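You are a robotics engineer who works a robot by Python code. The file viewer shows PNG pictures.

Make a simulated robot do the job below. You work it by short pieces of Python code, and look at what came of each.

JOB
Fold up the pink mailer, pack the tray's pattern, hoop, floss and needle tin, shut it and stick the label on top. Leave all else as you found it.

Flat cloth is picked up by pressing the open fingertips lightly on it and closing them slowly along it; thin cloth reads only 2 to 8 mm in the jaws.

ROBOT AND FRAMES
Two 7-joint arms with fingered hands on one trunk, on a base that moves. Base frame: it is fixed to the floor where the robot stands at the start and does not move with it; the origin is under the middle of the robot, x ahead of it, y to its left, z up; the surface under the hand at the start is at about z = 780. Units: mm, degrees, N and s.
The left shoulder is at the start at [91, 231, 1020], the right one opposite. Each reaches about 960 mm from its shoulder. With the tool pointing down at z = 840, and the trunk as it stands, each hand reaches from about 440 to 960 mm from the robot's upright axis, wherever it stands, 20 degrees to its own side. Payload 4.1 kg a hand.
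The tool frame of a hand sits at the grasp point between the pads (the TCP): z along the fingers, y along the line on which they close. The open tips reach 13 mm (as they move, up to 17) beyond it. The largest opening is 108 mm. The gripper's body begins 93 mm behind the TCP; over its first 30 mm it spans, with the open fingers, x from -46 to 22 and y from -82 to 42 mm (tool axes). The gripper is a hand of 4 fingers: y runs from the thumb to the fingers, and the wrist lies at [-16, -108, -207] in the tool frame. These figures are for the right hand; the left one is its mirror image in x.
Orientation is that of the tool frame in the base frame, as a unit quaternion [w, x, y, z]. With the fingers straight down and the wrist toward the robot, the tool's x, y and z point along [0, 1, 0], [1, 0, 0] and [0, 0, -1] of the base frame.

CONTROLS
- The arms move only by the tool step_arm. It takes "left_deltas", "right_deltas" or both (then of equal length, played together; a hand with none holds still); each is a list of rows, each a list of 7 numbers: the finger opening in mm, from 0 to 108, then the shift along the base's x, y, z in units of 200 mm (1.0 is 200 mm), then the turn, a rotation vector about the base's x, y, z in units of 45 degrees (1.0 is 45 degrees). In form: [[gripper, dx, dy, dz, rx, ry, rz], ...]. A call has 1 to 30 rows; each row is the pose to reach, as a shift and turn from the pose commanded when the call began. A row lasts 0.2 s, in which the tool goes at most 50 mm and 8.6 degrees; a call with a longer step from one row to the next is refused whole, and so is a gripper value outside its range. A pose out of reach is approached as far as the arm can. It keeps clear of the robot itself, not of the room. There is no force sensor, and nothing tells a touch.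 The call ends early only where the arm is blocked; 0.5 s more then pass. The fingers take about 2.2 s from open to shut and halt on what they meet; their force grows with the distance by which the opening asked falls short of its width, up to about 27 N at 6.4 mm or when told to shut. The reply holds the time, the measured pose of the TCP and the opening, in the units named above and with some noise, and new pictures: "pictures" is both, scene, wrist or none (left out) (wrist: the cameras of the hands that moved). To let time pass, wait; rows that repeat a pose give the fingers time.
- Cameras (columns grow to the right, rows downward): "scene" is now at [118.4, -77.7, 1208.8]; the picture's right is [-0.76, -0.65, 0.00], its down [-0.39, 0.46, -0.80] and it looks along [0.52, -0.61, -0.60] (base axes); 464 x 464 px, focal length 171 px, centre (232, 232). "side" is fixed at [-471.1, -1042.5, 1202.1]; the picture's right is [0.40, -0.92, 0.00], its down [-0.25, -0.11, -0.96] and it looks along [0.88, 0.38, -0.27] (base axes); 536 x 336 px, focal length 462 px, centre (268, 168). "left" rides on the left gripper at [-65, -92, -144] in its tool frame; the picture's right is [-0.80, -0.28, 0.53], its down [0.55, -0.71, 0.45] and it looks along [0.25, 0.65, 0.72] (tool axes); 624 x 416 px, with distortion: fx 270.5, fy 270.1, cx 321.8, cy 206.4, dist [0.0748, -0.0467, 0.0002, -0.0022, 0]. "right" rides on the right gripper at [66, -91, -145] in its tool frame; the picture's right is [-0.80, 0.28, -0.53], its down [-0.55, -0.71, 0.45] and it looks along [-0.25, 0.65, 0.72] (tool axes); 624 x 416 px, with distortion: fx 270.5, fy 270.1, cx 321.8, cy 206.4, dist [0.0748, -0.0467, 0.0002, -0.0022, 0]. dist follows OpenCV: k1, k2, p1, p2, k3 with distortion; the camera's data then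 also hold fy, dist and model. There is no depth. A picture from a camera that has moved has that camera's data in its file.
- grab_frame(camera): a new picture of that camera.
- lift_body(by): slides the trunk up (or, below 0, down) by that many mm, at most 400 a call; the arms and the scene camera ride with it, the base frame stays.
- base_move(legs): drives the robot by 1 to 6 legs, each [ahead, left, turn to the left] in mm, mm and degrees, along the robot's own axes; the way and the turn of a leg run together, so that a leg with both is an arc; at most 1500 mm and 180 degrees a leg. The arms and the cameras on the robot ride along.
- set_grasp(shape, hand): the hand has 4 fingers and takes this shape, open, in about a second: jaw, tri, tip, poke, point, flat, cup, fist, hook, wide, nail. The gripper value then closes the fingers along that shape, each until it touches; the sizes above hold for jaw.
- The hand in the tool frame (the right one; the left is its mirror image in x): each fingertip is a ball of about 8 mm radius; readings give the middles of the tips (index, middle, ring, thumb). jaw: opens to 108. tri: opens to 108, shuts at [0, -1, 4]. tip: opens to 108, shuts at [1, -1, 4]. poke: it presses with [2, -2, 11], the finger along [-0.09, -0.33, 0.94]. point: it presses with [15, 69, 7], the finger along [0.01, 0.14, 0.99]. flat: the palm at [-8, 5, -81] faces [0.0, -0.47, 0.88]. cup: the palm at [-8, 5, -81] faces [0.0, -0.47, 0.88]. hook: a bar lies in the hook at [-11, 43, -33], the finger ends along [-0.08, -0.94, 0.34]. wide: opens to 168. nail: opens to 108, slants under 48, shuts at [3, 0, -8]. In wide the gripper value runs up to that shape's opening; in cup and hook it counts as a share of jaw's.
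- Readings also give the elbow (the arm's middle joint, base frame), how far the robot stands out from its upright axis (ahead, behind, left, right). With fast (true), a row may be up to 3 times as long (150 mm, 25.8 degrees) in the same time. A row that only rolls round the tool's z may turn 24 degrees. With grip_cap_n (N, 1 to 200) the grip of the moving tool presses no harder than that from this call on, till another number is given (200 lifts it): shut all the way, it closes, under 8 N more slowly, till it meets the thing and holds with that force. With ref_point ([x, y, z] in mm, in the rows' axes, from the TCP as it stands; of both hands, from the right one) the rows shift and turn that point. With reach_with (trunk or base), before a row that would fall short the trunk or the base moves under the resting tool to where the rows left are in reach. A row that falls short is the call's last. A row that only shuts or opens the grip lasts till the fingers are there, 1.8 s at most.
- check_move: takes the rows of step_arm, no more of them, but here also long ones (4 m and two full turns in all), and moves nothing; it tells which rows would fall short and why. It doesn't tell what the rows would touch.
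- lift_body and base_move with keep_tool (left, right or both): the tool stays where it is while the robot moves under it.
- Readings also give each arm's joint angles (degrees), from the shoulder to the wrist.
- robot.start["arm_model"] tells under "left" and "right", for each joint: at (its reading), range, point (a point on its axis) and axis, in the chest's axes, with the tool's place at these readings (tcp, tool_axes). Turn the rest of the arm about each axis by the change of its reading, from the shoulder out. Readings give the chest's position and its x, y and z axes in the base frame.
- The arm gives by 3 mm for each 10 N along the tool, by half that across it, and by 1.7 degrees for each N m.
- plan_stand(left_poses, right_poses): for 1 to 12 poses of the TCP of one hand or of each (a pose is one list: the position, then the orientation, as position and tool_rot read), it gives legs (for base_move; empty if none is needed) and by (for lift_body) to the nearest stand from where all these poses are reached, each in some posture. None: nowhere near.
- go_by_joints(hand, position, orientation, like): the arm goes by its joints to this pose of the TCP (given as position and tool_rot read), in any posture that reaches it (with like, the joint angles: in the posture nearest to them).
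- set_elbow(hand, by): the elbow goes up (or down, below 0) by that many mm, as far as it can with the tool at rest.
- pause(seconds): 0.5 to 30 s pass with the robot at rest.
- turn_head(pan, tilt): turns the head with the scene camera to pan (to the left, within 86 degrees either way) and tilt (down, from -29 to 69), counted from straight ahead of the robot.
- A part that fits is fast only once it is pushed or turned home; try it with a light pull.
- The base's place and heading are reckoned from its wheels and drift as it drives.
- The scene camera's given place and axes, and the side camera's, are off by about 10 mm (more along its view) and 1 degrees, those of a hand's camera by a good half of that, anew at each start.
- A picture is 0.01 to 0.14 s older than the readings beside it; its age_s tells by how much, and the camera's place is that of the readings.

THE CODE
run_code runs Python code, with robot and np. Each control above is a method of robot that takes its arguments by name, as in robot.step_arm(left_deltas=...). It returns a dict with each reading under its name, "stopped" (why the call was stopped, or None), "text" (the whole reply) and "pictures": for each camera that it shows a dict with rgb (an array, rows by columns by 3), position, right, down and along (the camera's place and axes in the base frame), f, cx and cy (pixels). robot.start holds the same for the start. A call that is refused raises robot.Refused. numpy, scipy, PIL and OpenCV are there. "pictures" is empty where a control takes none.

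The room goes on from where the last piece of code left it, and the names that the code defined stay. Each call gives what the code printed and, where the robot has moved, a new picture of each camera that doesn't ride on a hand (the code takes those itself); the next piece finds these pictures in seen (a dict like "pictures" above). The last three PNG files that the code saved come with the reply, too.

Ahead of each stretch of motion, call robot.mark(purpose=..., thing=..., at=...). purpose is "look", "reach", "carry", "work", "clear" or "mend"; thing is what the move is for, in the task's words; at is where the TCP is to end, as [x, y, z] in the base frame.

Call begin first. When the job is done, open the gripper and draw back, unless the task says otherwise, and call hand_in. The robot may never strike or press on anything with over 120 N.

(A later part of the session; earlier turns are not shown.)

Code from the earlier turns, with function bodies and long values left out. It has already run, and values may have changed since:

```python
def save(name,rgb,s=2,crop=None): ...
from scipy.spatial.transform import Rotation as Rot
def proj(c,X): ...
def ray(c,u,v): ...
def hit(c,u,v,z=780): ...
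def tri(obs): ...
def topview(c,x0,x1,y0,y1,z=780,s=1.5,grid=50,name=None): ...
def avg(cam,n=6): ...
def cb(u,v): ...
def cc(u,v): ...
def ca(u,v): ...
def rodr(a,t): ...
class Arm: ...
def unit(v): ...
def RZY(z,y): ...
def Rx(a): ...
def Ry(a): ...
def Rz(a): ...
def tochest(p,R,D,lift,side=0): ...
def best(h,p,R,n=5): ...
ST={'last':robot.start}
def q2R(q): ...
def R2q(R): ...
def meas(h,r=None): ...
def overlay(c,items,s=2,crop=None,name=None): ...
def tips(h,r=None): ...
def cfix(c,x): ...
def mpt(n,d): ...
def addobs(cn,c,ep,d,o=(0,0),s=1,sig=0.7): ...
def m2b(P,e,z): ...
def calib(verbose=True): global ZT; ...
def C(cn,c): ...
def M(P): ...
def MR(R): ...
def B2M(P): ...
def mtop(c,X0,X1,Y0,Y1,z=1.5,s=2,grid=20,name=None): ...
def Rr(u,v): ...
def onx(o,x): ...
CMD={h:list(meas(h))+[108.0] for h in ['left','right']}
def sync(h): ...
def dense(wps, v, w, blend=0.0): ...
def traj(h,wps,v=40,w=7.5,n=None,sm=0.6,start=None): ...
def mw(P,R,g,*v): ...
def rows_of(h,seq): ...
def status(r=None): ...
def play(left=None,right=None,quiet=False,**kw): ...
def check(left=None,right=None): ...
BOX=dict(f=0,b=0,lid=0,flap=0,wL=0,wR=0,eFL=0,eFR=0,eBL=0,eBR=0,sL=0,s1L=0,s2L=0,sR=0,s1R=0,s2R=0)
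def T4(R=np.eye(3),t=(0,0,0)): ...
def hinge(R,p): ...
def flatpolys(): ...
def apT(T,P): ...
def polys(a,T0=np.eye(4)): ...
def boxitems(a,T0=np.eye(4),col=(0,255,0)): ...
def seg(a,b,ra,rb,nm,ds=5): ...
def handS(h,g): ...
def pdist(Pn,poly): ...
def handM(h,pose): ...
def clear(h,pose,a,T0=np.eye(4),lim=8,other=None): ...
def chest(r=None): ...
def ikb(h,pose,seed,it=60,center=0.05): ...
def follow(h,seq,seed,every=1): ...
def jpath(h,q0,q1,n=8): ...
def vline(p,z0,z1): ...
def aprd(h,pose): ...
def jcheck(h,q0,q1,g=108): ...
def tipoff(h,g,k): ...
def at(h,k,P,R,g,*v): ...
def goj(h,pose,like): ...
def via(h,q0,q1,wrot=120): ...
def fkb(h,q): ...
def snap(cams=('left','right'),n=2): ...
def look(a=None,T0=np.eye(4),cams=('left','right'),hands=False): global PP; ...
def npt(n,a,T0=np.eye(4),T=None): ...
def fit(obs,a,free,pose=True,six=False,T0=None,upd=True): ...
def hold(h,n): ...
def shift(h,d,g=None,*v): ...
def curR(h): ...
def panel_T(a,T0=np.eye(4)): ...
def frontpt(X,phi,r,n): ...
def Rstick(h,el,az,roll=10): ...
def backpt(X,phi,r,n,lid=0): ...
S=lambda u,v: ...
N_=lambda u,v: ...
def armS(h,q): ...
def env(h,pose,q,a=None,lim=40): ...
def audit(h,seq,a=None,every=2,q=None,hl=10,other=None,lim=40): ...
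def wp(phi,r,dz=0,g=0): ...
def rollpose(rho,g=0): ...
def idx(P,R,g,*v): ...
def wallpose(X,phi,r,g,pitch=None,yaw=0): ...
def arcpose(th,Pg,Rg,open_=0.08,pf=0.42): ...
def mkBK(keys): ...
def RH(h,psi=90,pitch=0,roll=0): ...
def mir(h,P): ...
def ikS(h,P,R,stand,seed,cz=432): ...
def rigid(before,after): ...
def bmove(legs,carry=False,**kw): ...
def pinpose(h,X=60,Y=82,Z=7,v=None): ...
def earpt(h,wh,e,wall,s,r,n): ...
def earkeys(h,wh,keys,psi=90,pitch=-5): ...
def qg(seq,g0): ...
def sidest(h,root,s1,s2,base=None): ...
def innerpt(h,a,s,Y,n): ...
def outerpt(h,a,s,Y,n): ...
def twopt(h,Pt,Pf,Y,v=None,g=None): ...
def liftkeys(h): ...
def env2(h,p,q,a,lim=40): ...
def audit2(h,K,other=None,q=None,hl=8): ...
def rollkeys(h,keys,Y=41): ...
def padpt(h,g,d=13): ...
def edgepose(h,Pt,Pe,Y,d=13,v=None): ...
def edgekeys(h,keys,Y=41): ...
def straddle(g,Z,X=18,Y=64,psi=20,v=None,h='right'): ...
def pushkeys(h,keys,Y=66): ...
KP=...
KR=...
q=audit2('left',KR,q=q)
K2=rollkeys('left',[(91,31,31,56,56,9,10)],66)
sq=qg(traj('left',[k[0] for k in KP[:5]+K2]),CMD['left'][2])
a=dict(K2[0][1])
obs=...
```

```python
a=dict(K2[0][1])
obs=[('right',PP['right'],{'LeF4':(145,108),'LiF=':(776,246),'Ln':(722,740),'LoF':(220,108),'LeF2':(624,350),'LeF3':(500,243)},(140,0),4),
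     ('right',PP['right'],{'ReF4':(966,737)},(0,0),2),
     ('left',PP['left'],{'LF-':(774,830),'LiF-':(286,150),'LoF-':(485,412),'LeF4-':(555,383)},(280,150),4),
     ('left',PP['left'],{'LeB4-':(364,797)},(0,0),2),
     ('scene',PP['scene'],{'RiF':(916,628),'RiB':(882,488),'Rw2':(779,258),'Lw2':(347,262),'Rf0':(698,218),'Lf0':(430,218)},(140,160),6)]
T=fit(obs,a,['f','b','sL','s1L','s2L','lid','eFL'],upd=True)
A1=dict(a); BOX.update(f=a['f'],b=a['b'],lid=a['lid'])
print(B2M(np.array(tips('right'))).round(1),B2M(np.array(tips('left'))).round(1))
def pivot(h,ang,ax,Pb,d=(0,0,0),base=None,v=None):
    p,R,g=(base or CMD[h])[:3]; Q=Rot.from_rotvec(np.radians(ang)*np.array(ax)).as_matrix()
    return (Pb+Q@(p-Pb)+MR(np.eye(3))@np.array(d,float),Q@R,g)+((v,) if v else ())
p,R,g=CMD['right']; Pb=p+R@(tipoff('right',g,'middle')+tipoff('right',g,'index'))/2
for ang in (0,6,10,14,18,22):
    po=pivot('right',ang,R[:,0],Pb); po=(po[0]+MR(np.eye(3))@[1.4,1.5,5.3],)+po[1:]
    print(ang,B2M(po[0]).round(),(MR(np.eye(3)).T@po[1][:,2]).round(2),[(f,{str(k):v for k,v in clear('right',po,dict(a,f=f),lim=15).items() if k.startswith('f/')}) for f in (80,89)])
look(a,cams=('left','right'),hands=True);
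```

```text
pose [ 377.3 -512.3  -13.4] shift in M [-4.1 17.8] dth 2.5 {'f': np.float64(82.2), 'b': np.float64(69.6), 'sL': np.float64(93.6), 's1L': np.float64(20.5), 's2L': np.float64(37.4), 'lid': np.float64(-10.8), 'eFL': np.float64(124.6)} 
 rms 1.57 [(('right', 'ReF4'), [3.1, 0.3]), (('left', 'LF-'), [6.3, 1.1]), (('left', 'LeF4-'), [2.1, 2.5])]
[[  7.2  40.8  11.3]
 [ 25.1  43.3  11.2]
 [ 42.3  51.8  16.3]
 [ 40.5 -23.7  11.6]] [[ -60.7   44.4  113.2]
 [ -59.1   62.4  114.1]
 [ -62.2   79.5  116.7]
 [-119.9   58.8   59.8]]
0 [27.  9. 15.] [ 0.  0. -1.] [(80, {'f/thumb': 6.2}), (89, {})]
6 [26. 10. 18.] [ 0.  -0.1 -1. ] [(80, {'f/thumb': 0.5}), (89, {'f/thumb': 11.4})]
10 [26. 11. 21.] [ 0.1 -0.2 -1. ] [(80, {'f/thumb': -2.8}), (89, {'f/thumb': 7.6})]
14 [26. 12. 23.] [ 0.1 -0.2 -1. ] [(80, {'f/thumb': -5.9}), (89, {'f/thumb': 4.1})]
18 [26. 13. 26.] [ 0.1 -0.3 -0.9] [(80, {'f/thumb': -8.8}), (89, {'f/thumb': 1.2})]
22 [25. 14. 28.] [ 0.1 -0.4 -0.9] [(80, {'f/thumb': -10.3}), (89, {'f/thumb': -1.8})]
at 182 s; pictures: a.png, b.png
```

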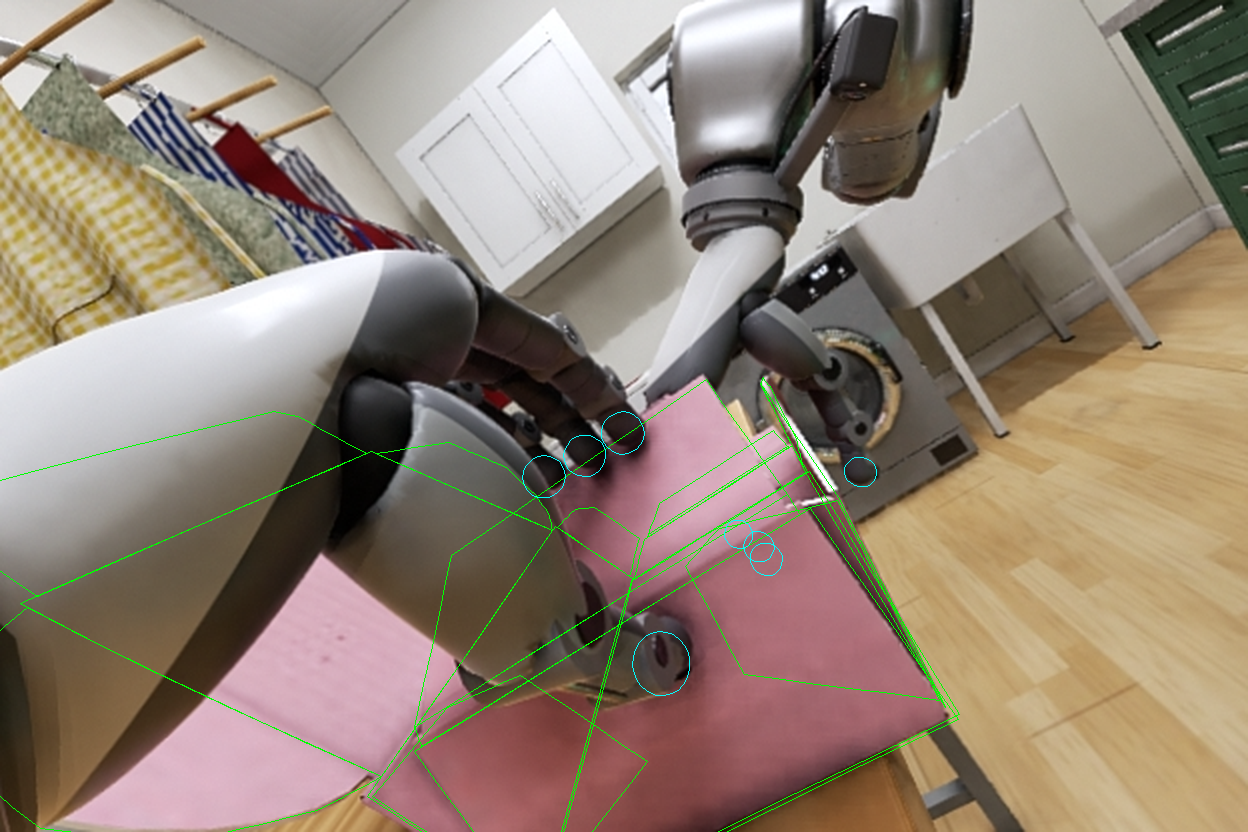

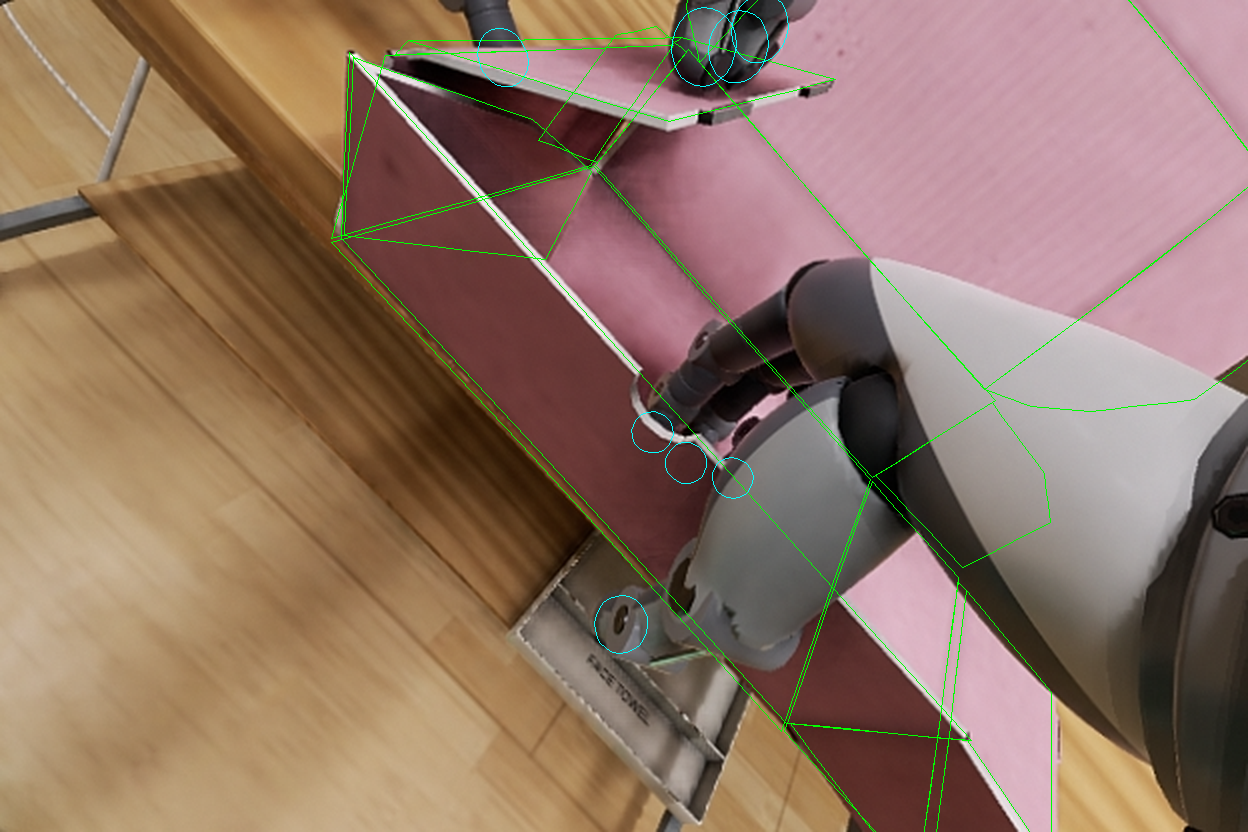

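```python
P2=snap(['left','right'],4)
it=[('ball',M(frontpt(X,82,67.8,0.9)),(0,255,0),1) for X in (0,20,30,40,50,60,111)]
overlay(C('left',P2['left']),it,10,(350,150,450,250),'a.png')
overlay(C('right',P2['right']),it,5,(280,150,480,350),'b.png')
```

```text
at 182 s; pictures: a.png, b.png
```

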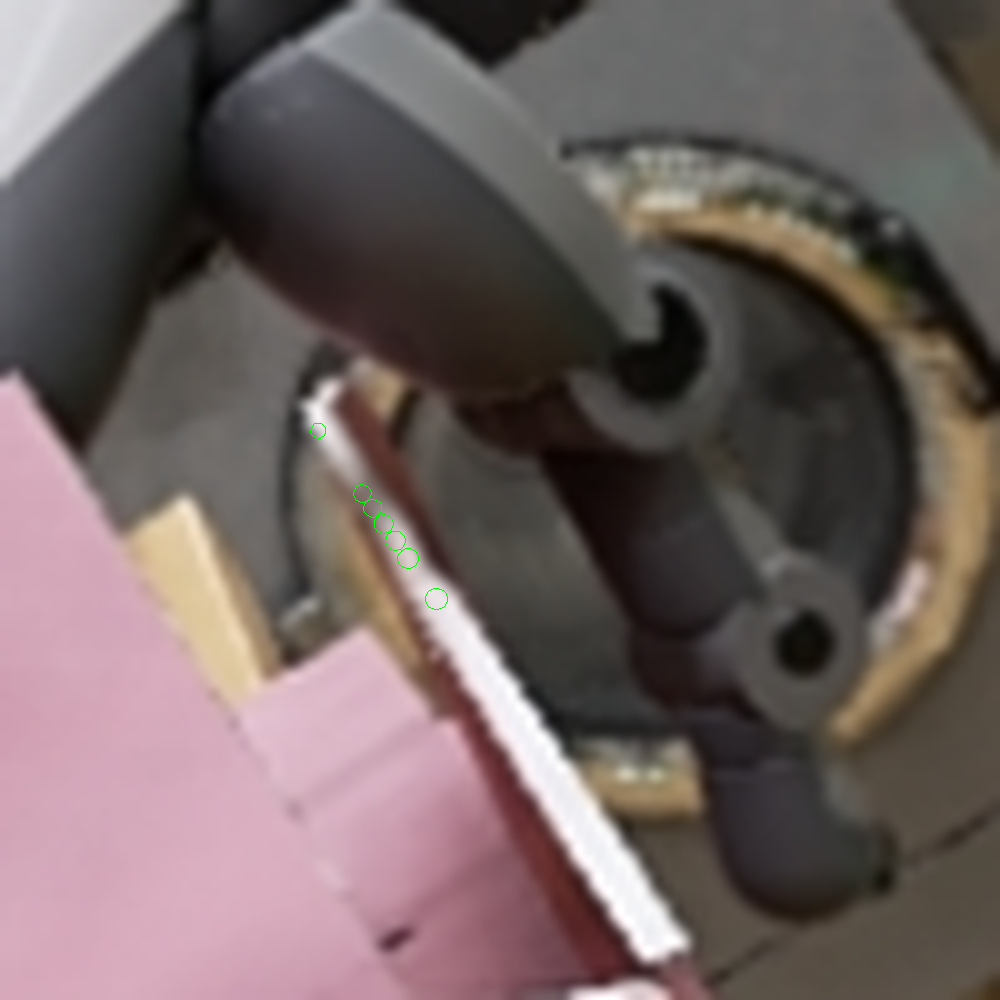

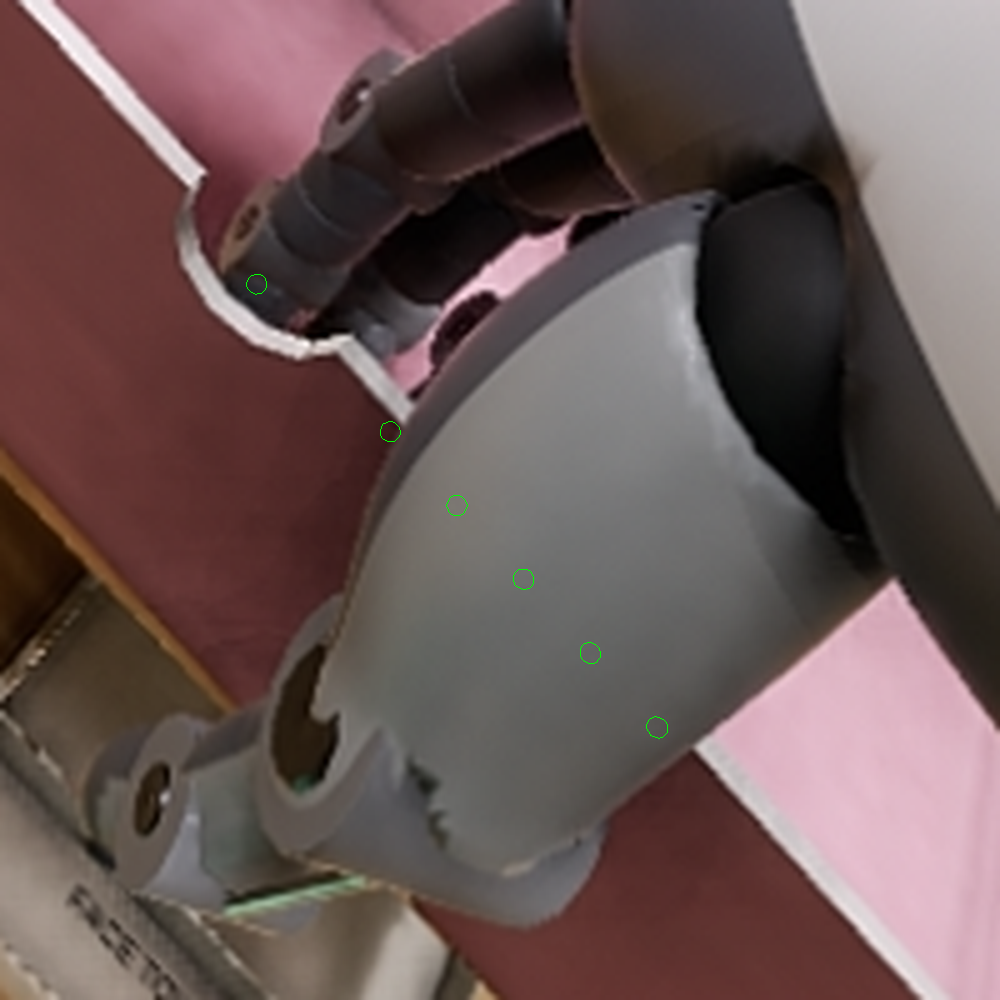

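```python
BOX.update(f=82,b=66,lid=-5,eFL=90,eBL=88)
p,R,g=CMD['right']; Pb=p+R@(tipoff('right',g,'middle')+tipoff('right',g,'index'))/2; R_base=tuple(CMD['right'])
yh=MR(np.eye(3)).T@R[:,1]
def rpiv(ang,v=None): return pivot('right',ang,R_base[1][:,0],Pb,d=yh*8*np.radians(ang)*0.8+np.array([0,0,-0.04*ang]),base=R_base,v=v)
KB=pushkeys('left',[(90,15,15,60,43,63,14)],Y=60)
audit2('left',KB)
for ang in (10,18,22,26,30):
    po=rpiv(ang); pm=(po[0]+MR(np.eye(3))@[1.4,1.5,5.3],)+po[1:]
    audit2('right',[(pm,dict(A1,f=90,eFL=90))],other=CMD['left'],hl=14)
```

```text
[-123.   60.  111.] 63 [31, 35, -18, 87, 116, -71, -69]  {} {'s2L/index': 0.1, 's2L/middle': -0.0, 's2L/ring': 3.9}
[26. 12. 20.] 56 [43, 31, -64, 111, 29, -82, 61]  {'tbl/index': 0} {'floor/index': -1.3, 'floor/middle': -1.3, 'floor/ring': 2.7, 'f/thumb': 7.7}
[25. 15. 25.] 56 [49, 30, -65, 107, 40, -85, 60]  {'tbl/middle': 0} {'floor/index': -1.5, 'floor/middle': -1.6, 'floor/ring': 2.2, 'f/thumb': 0.3}
[25. 16. 27.] 56 [51, 30, -65, 104, 46, -86, 59]  {'tbl/middle': 0} {'floor/index': -1.7, 'floor/middle': -1.8, 'floor/ring': 2.0, 'f/thumb': -3.3}
[24. 18. 29.] 56 [54, 29, -65, 101, 51, -87, 58]  {'tbl/middle': 0} {'floor/index': -1.8, 'floor/middle': -2.0, 'floor/ring': 1.7, 'f/thumb': -6.4}
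[23. 20. 31.] 56 [56, 28, -66, 98, 56, -88, 57]  {'tbl/middle': -1} {'floor/index': -1.9, 'floor/middle': -2.2, 'floor/ring': 1.4, 'f/thumb': -9.2}
at 182 s; pictures: none, as the robot has not moved
```

```python
sl=traj('left',[KB[0][0]])
sr=[rpiv(x) for x in (1.5,5,9.5,14,17.5,20.5,22)]
robot.mark(purpose='mend',thing='pink mailer: front wall',at=[float(x) for x in sr[-1][0]])
ok=play(left=sl,right=sr)
a=dict(KB[0][1],f=89)
look(a,cams=('left','right','scene'),hands=True)
print(B2M(np.array(tips('right'))).round(1))
```

```text
left M [-123.3   61.4  111.4] err [0.  1.4 0.4] rot 0.0 gap 63.1 q [32, 38, -21, 88, 120, -68, -71] elb [-452. -252.  192.]
right M [23.9 16.9 27.1] err [0.7 2.1 5.6] rot 0.9 gap 54.5 q [46, 26, -58, 104, 41, -91, 55] elb [ 334. -182.  206.]
[[  7.6  42.3  11. ]
 [ 24.5  50.4  10.1]
 [ 40.1  57.3  14.7]
 [ 37.  -14.7  37.5]]
at 184 s; pictures: scene, side, a.png, b.png, c.png
```

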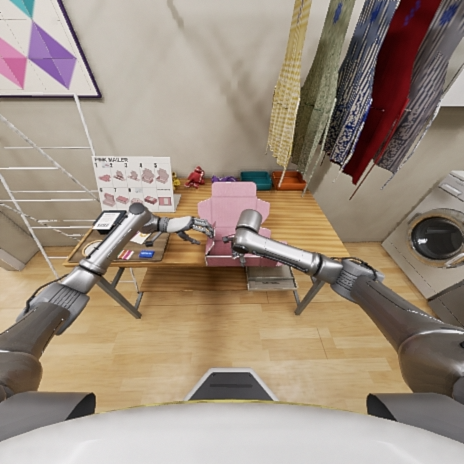

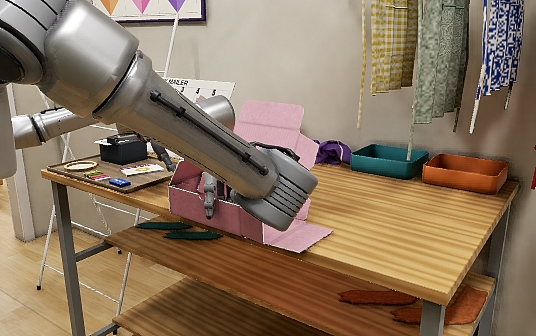

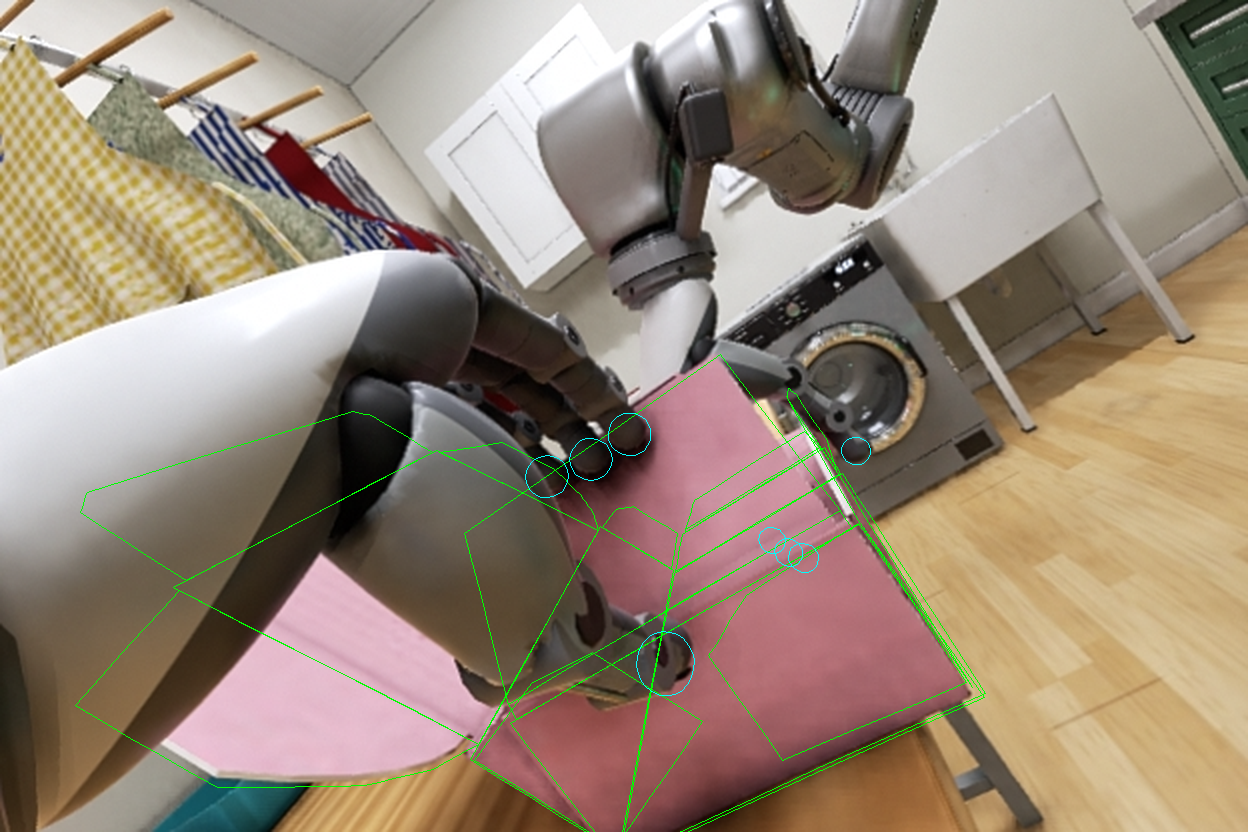

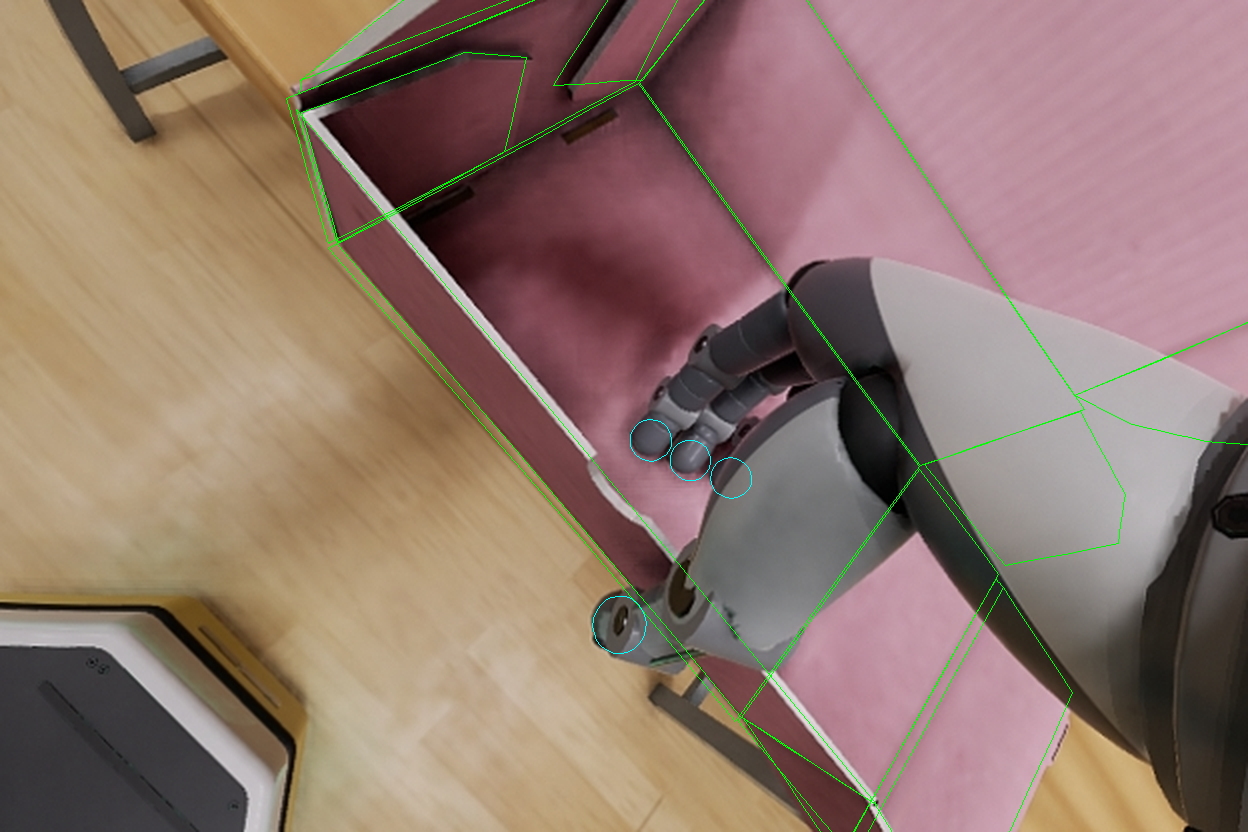

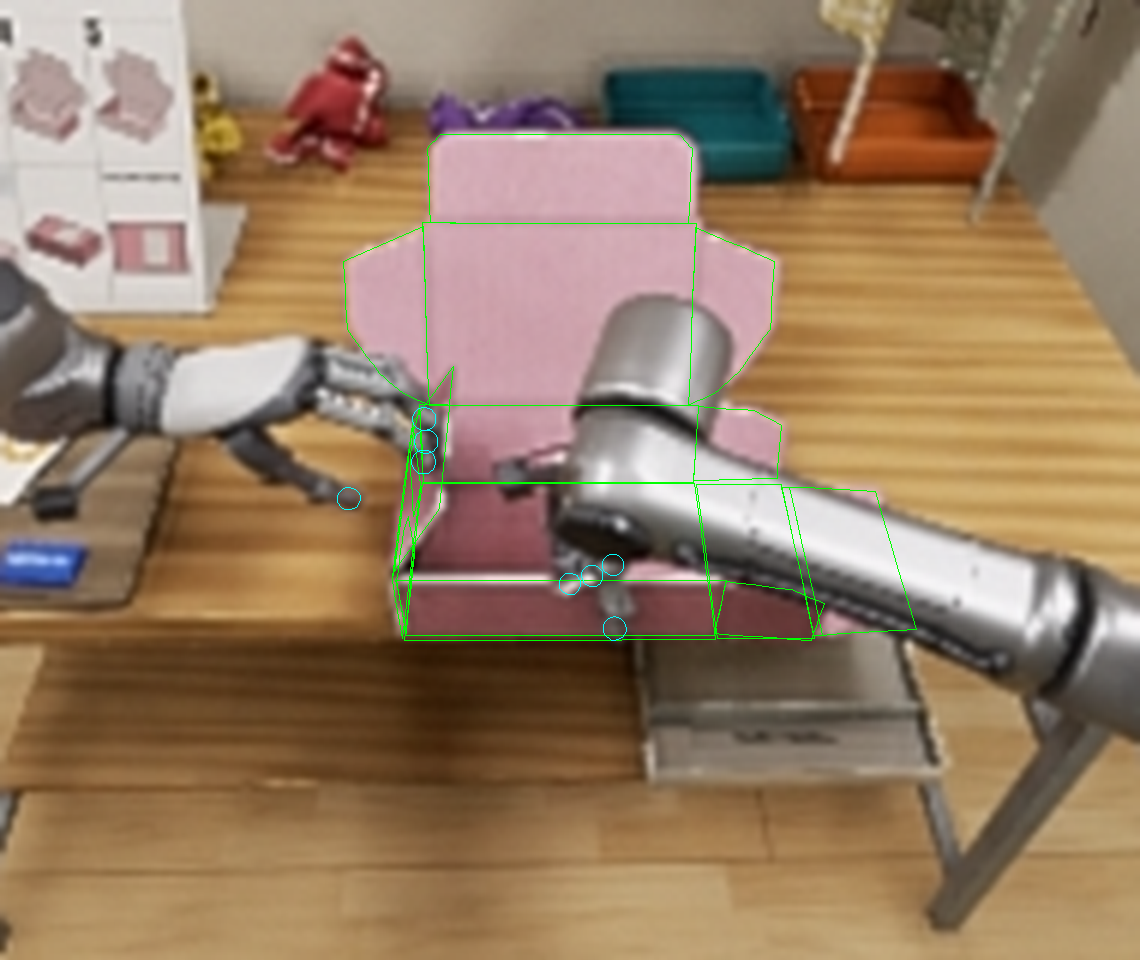

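```python
BOX.update(f=89.3,eFL=90,eBL=94)
KP2=pushkeys('left',[(91,23,23,58.5,43,63,11),(91,30,30,57,43,63,8)],Y=60)
audit2('left',KP2,other=CMD['right'])
sl=traj('left',[k[0] for k in KP2])
robot.mark(purpose='work',thing='pink mailer: left side wall',at=[float(x) for x in sl[-1][0]])
ok=play(left=sl)
a=KP2[-1][1]
look(a,cams=('left','right'),hands=True)
overlay(C('right',PP['right']),[],5,(130,0,380,140),'c.png')
print(B2M(np.array(tips('left'))).round(1))
```

```text
[-107.   60.  101.] 63 [31, 33, -19, 87, 114, -70, -69]  {} {'s2L/index': -0.2, 's2L/middle': -0.0, 's2L/ring': 4.0}
[-97.  60.  89.] 63 [30, 30, -17, 86, 111, -72, -70]  {} {'eFL/thumb': 2.8, 'sL/thumb': 0.9, 's1L/thumb': 6.9, 's2L/index': -0.4, 's2L/middle': 0.0, 's2L/ring': 3.8}
left M [-98.2  60.6  90.8] err [-0.9  0.6  1.5] rot 0.3 gap 64.1 q [32, 35, -23, 86, 118, -67, -72] elb [-434. -252.  182.]
right M [24.8 16.2 27.3] err [1.6 1.3 5.8] rot 0.9 gap 54.5 q [46, 26, -58, 104, 41, -91, 55] elb [ 334. -182.  206.]
[[ -66.9   51.3  113.7]
 [ -66.6   69.6  114.2]
 [ -69.    87.2  118.5]
 [-125.4   64.4   60.9]]
at 186 s; pictures: scene, side, a.png, b.png, c.png
```

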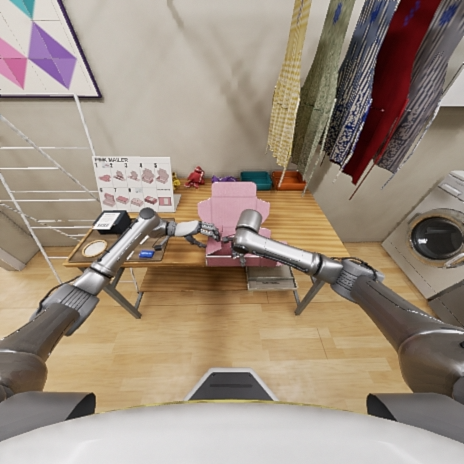

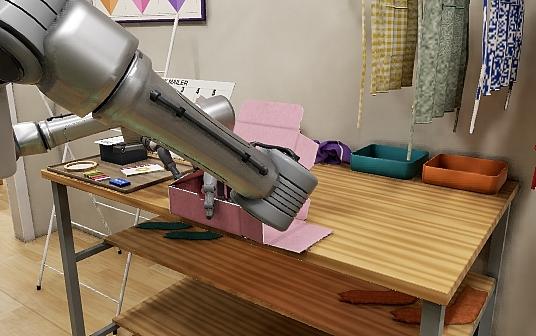

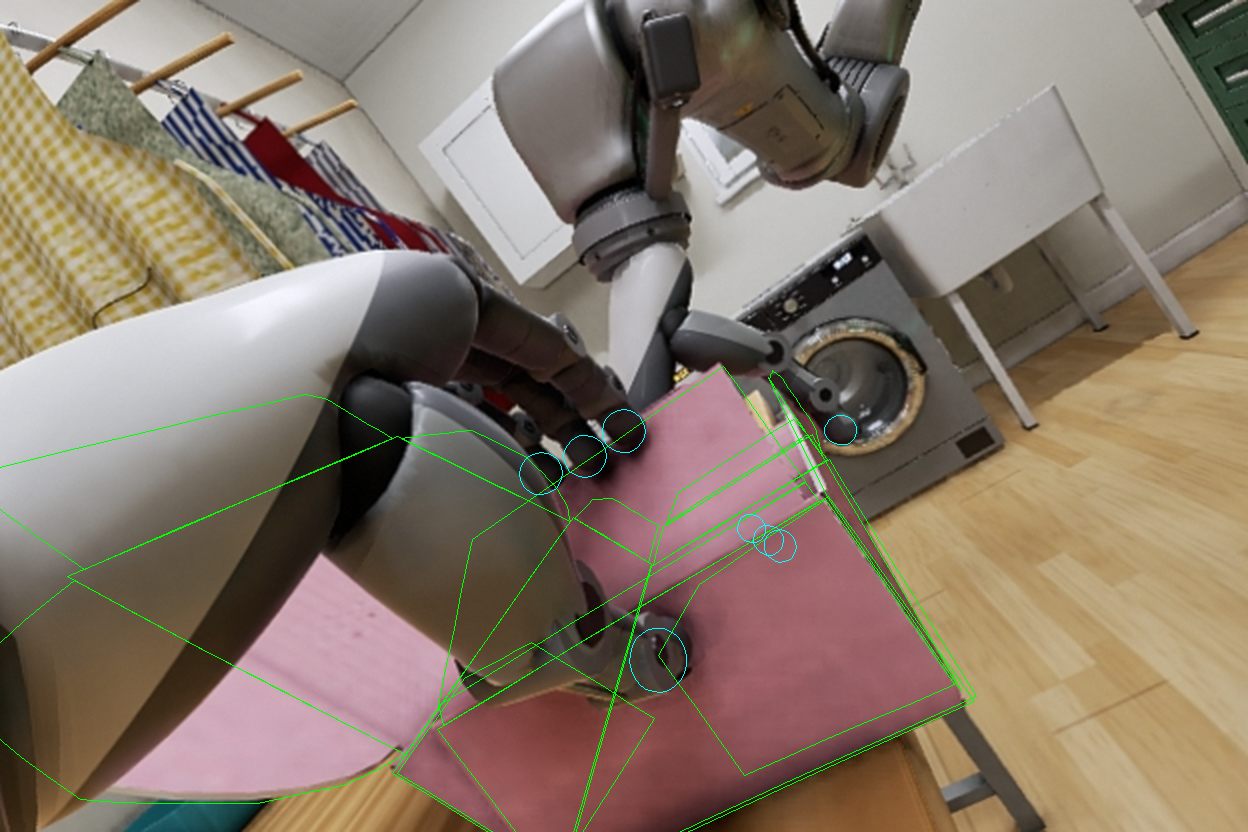

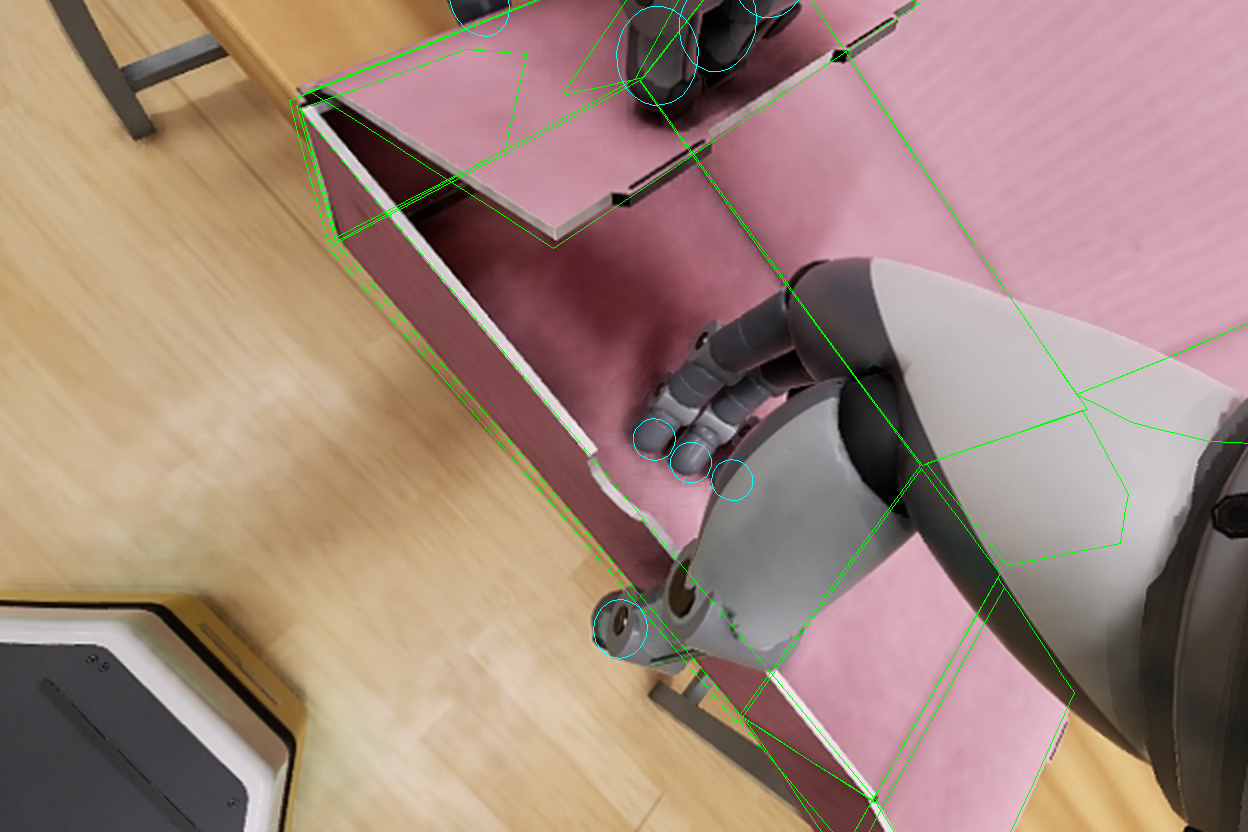

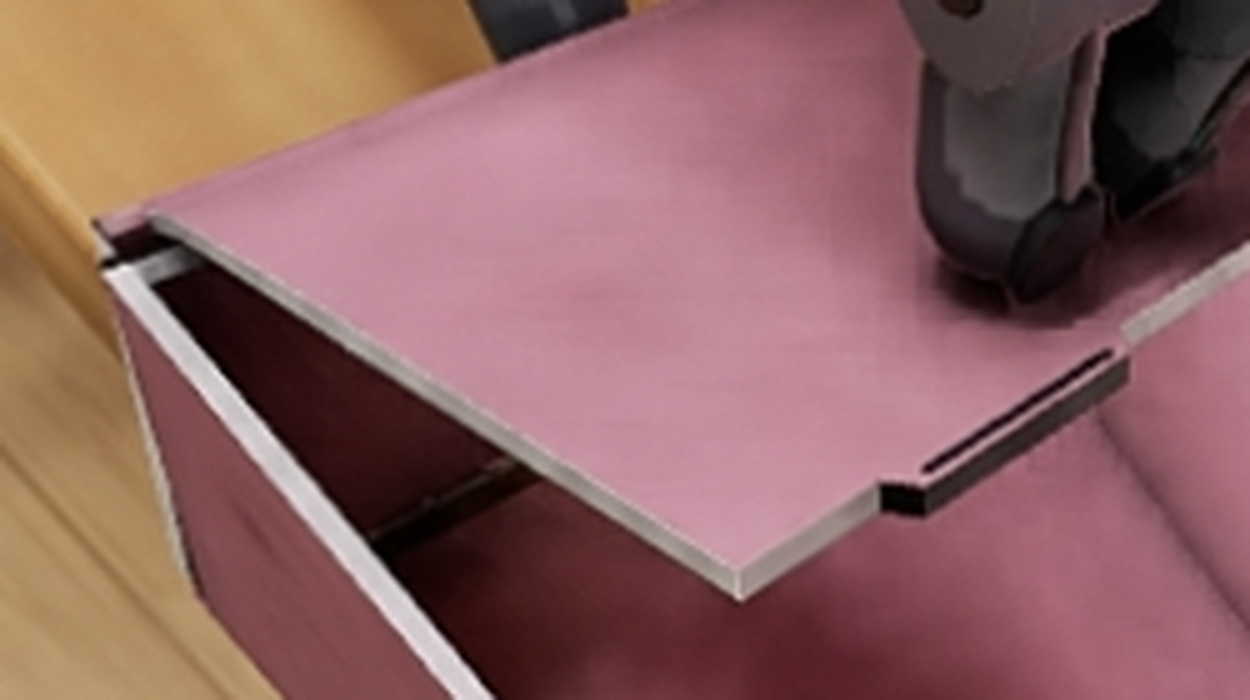

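```python
def up(p,d,v=None): return (p[0]+MR(np.eye(3))@np.array(d,float),p[1],p[2])+((v,) if v else ())
w1=up(rpiv(18),(0,0,6),5); w2=up(rpiv(15),(2,-6,32),18); w3=up(rpiv(10),(6,-4,80),30)
sr=traj('right',[w1,w2,w3])
audit2('right',[(w,a) for w in (w1,w2,w3)],other=CMD['left'],hl=12)
robot.mark(purpose='reach',thing='pink mailer: lid flap',at=[float(x) for x in sr[-1][0]])
ok=play(right=sr)
look(a,cams=('left','right','scene'),hands=True);
```

```text
[24. 13. 25.] 56 [48, 30, -64, 107, 40, -85, 60]  {'tbl/middle': 1} {'floor/index': -0.8, 'floor/middle': -0.9, 'floor/ring': 2.9, 'f/thumb': 1.1}
[26.  6. 50.] 56 [52, 34, -68, 113, 40, -84, 66]  {} {}
[31.  6. 95.] 56 [56, 39, -70, 120, 40, -83, 71]  {} {}
left M [-96.5  60.2  90.8] err [0.8 0.2 1.5] rot 0.3 gap 64.1 q [32, 35, -23, 86, 118, -66, -72] elb [-436. -251.  181.]
right M [33.4  8.4 95.5] err [2.9 1.9 0.3] rot 0.3 gap 55.6 q [46, 32, -56, 119, 34, -93, 60] elb [ 367. -192.  217.]
at 187 s; pictures: scene, side, a.png, b.png, c.png
```

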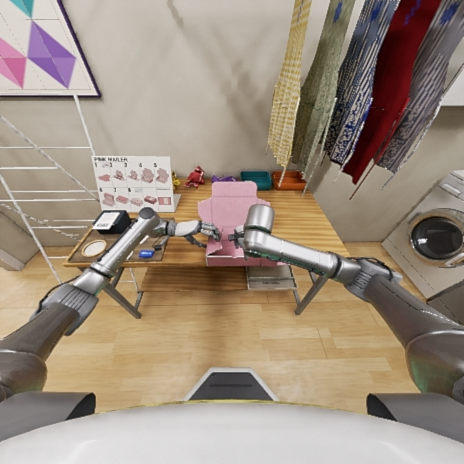

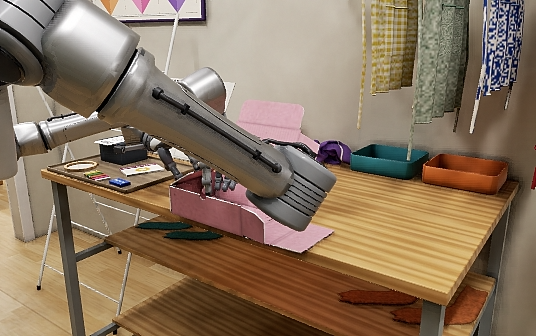

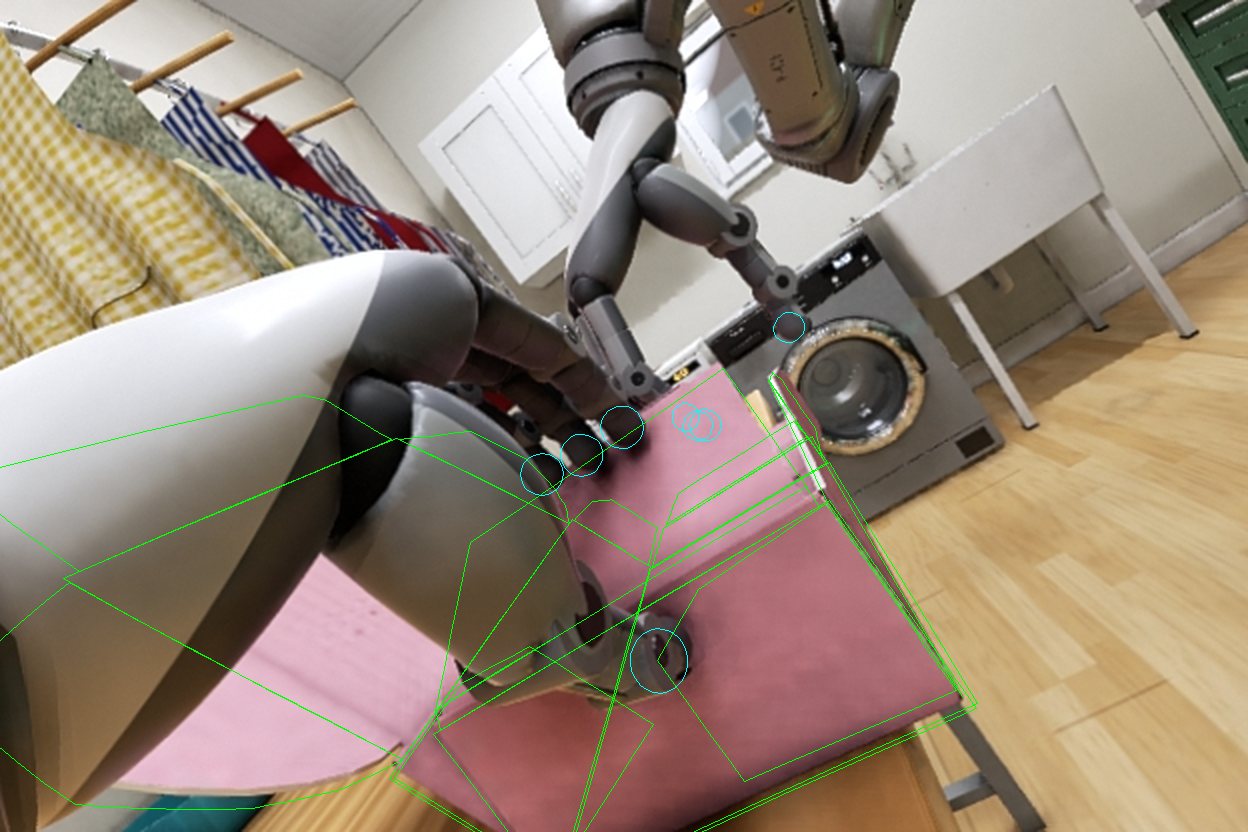

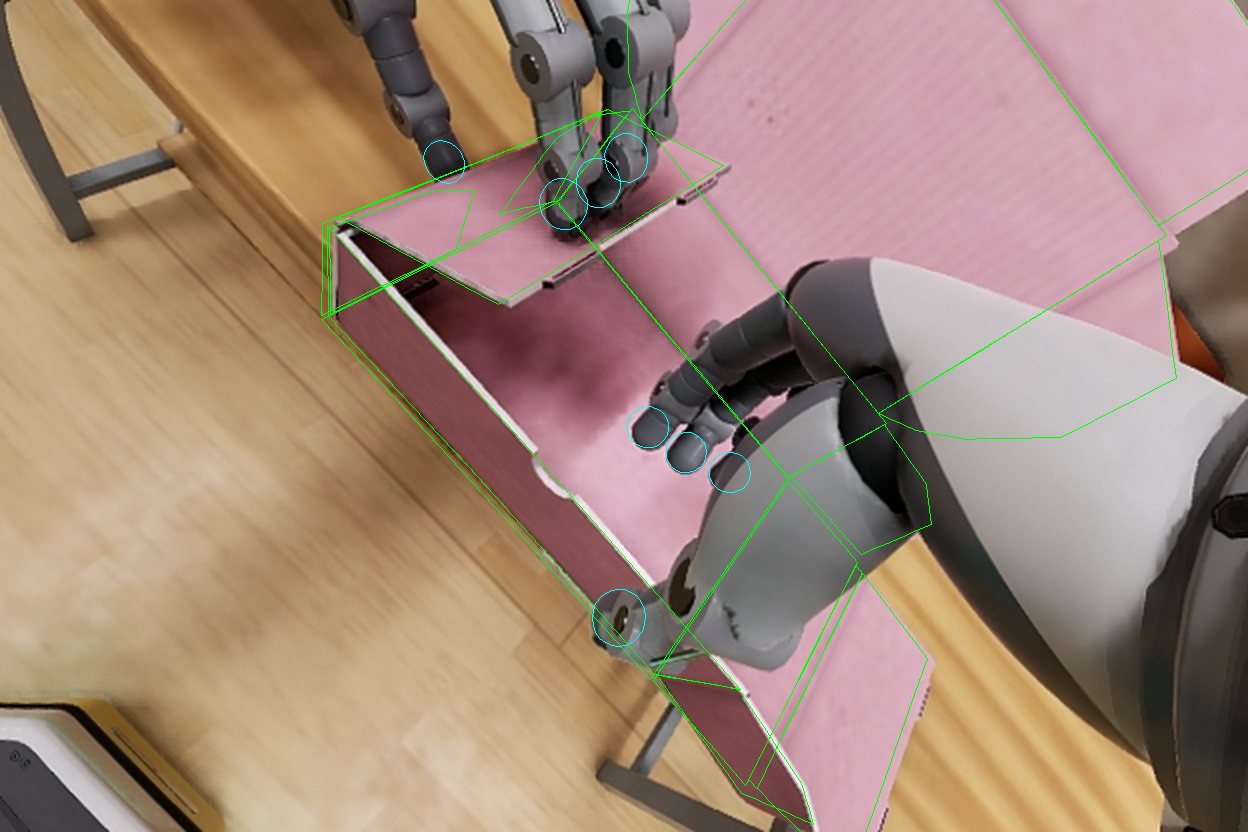

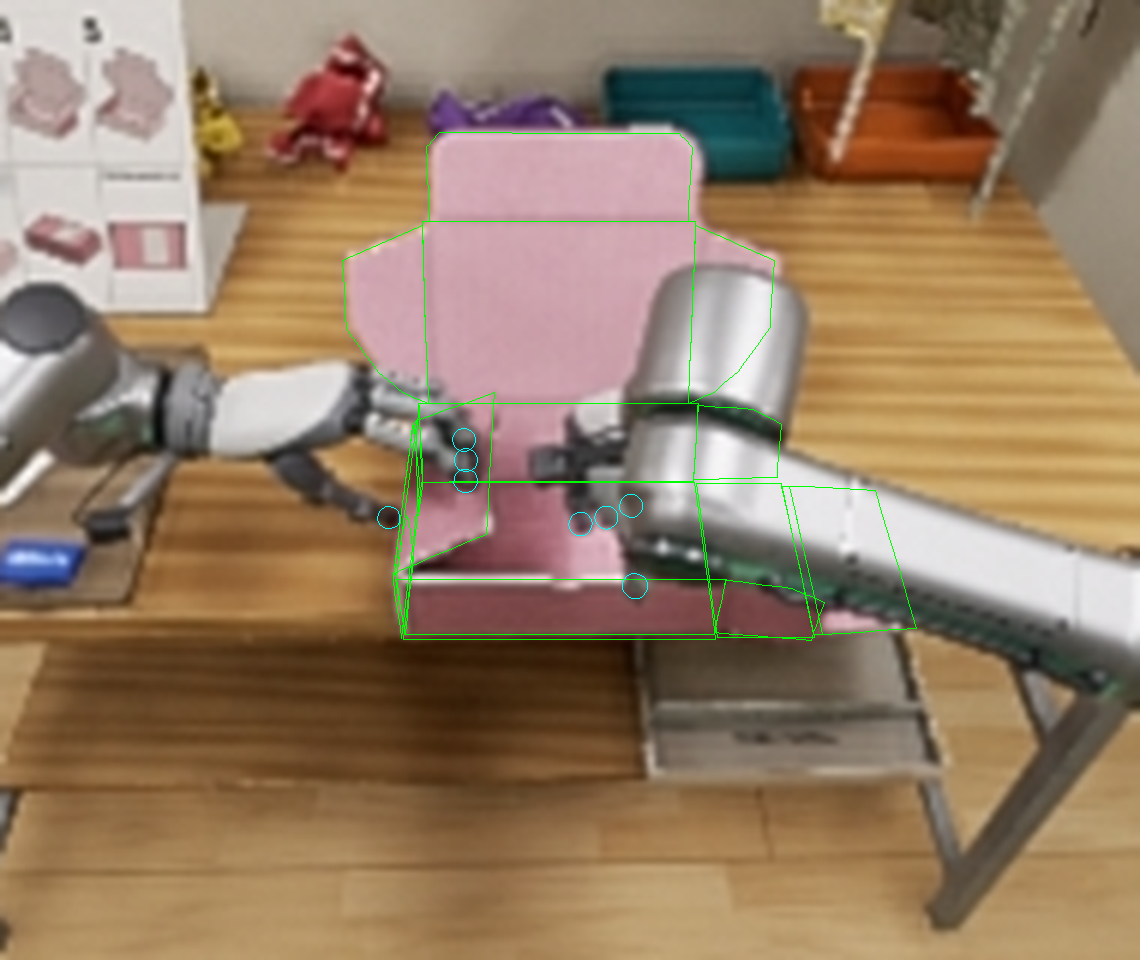

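```python
a=dict(KP2[-1][1])
obs=[('right',PP['right'],{'LeF4':(338,232),'LiF=':(511,304),'LiB=':(730,167),'Ln':(536,450),'Rn':(575,497),'ReF4':(747,692),'Rw1':(1176,378),'RiB':(934,661)},(0,0),2),
     ('left',PP['left'],{'LF-':(962,700),'LiF-':(722,366),'LoF-':(815,492),'LeB4-':(393,766)},(0,0),2),
     ('scene',PP['scene'],{'Rw2':(781,256),'Lw2':(348,260),'Rf1':(698,138),'Lf1':(435,138)},(140,160),6)]
obs[0][2].pop('Rw1')
T=fit(obs,a,['f','b','sL','s1L','s2L','lid'],upd=False)
look(a,cams=('right','scene'));
for k,v in polys(a).items():
    if k in('flap','lid'): print(k,v.round())
```

```text
pose [ 378.3 -516.2  -13.5] shift in M [3.5 1.9] dth -0.1 {'f': np.float64(88.2), 'b': np.float64(68.7), 'sL': np.float64(95.1), 's1L': np.float64(-28.5), 's2L': np.float64(83.4), 'lid': np.float64(-6.9)} 
 rms 0.77 [(('left', 'LiF-'), [-2.5, 0.4])]
lid [[-104.  178.   66.]
 [ 104.  178.   66.]
 [ 104.  247.  191.]
 [-104.  247.  191.]]
flap [[-98. 247. 191.]
 [ 98. 247. 191.]
 [ 98. 269. 241.]
 [ 88. 273. 251.]
 [-88. 273. 251.]
 [-98. 269. 241.]]
at 187 s; pictures: a.png, b.png
```

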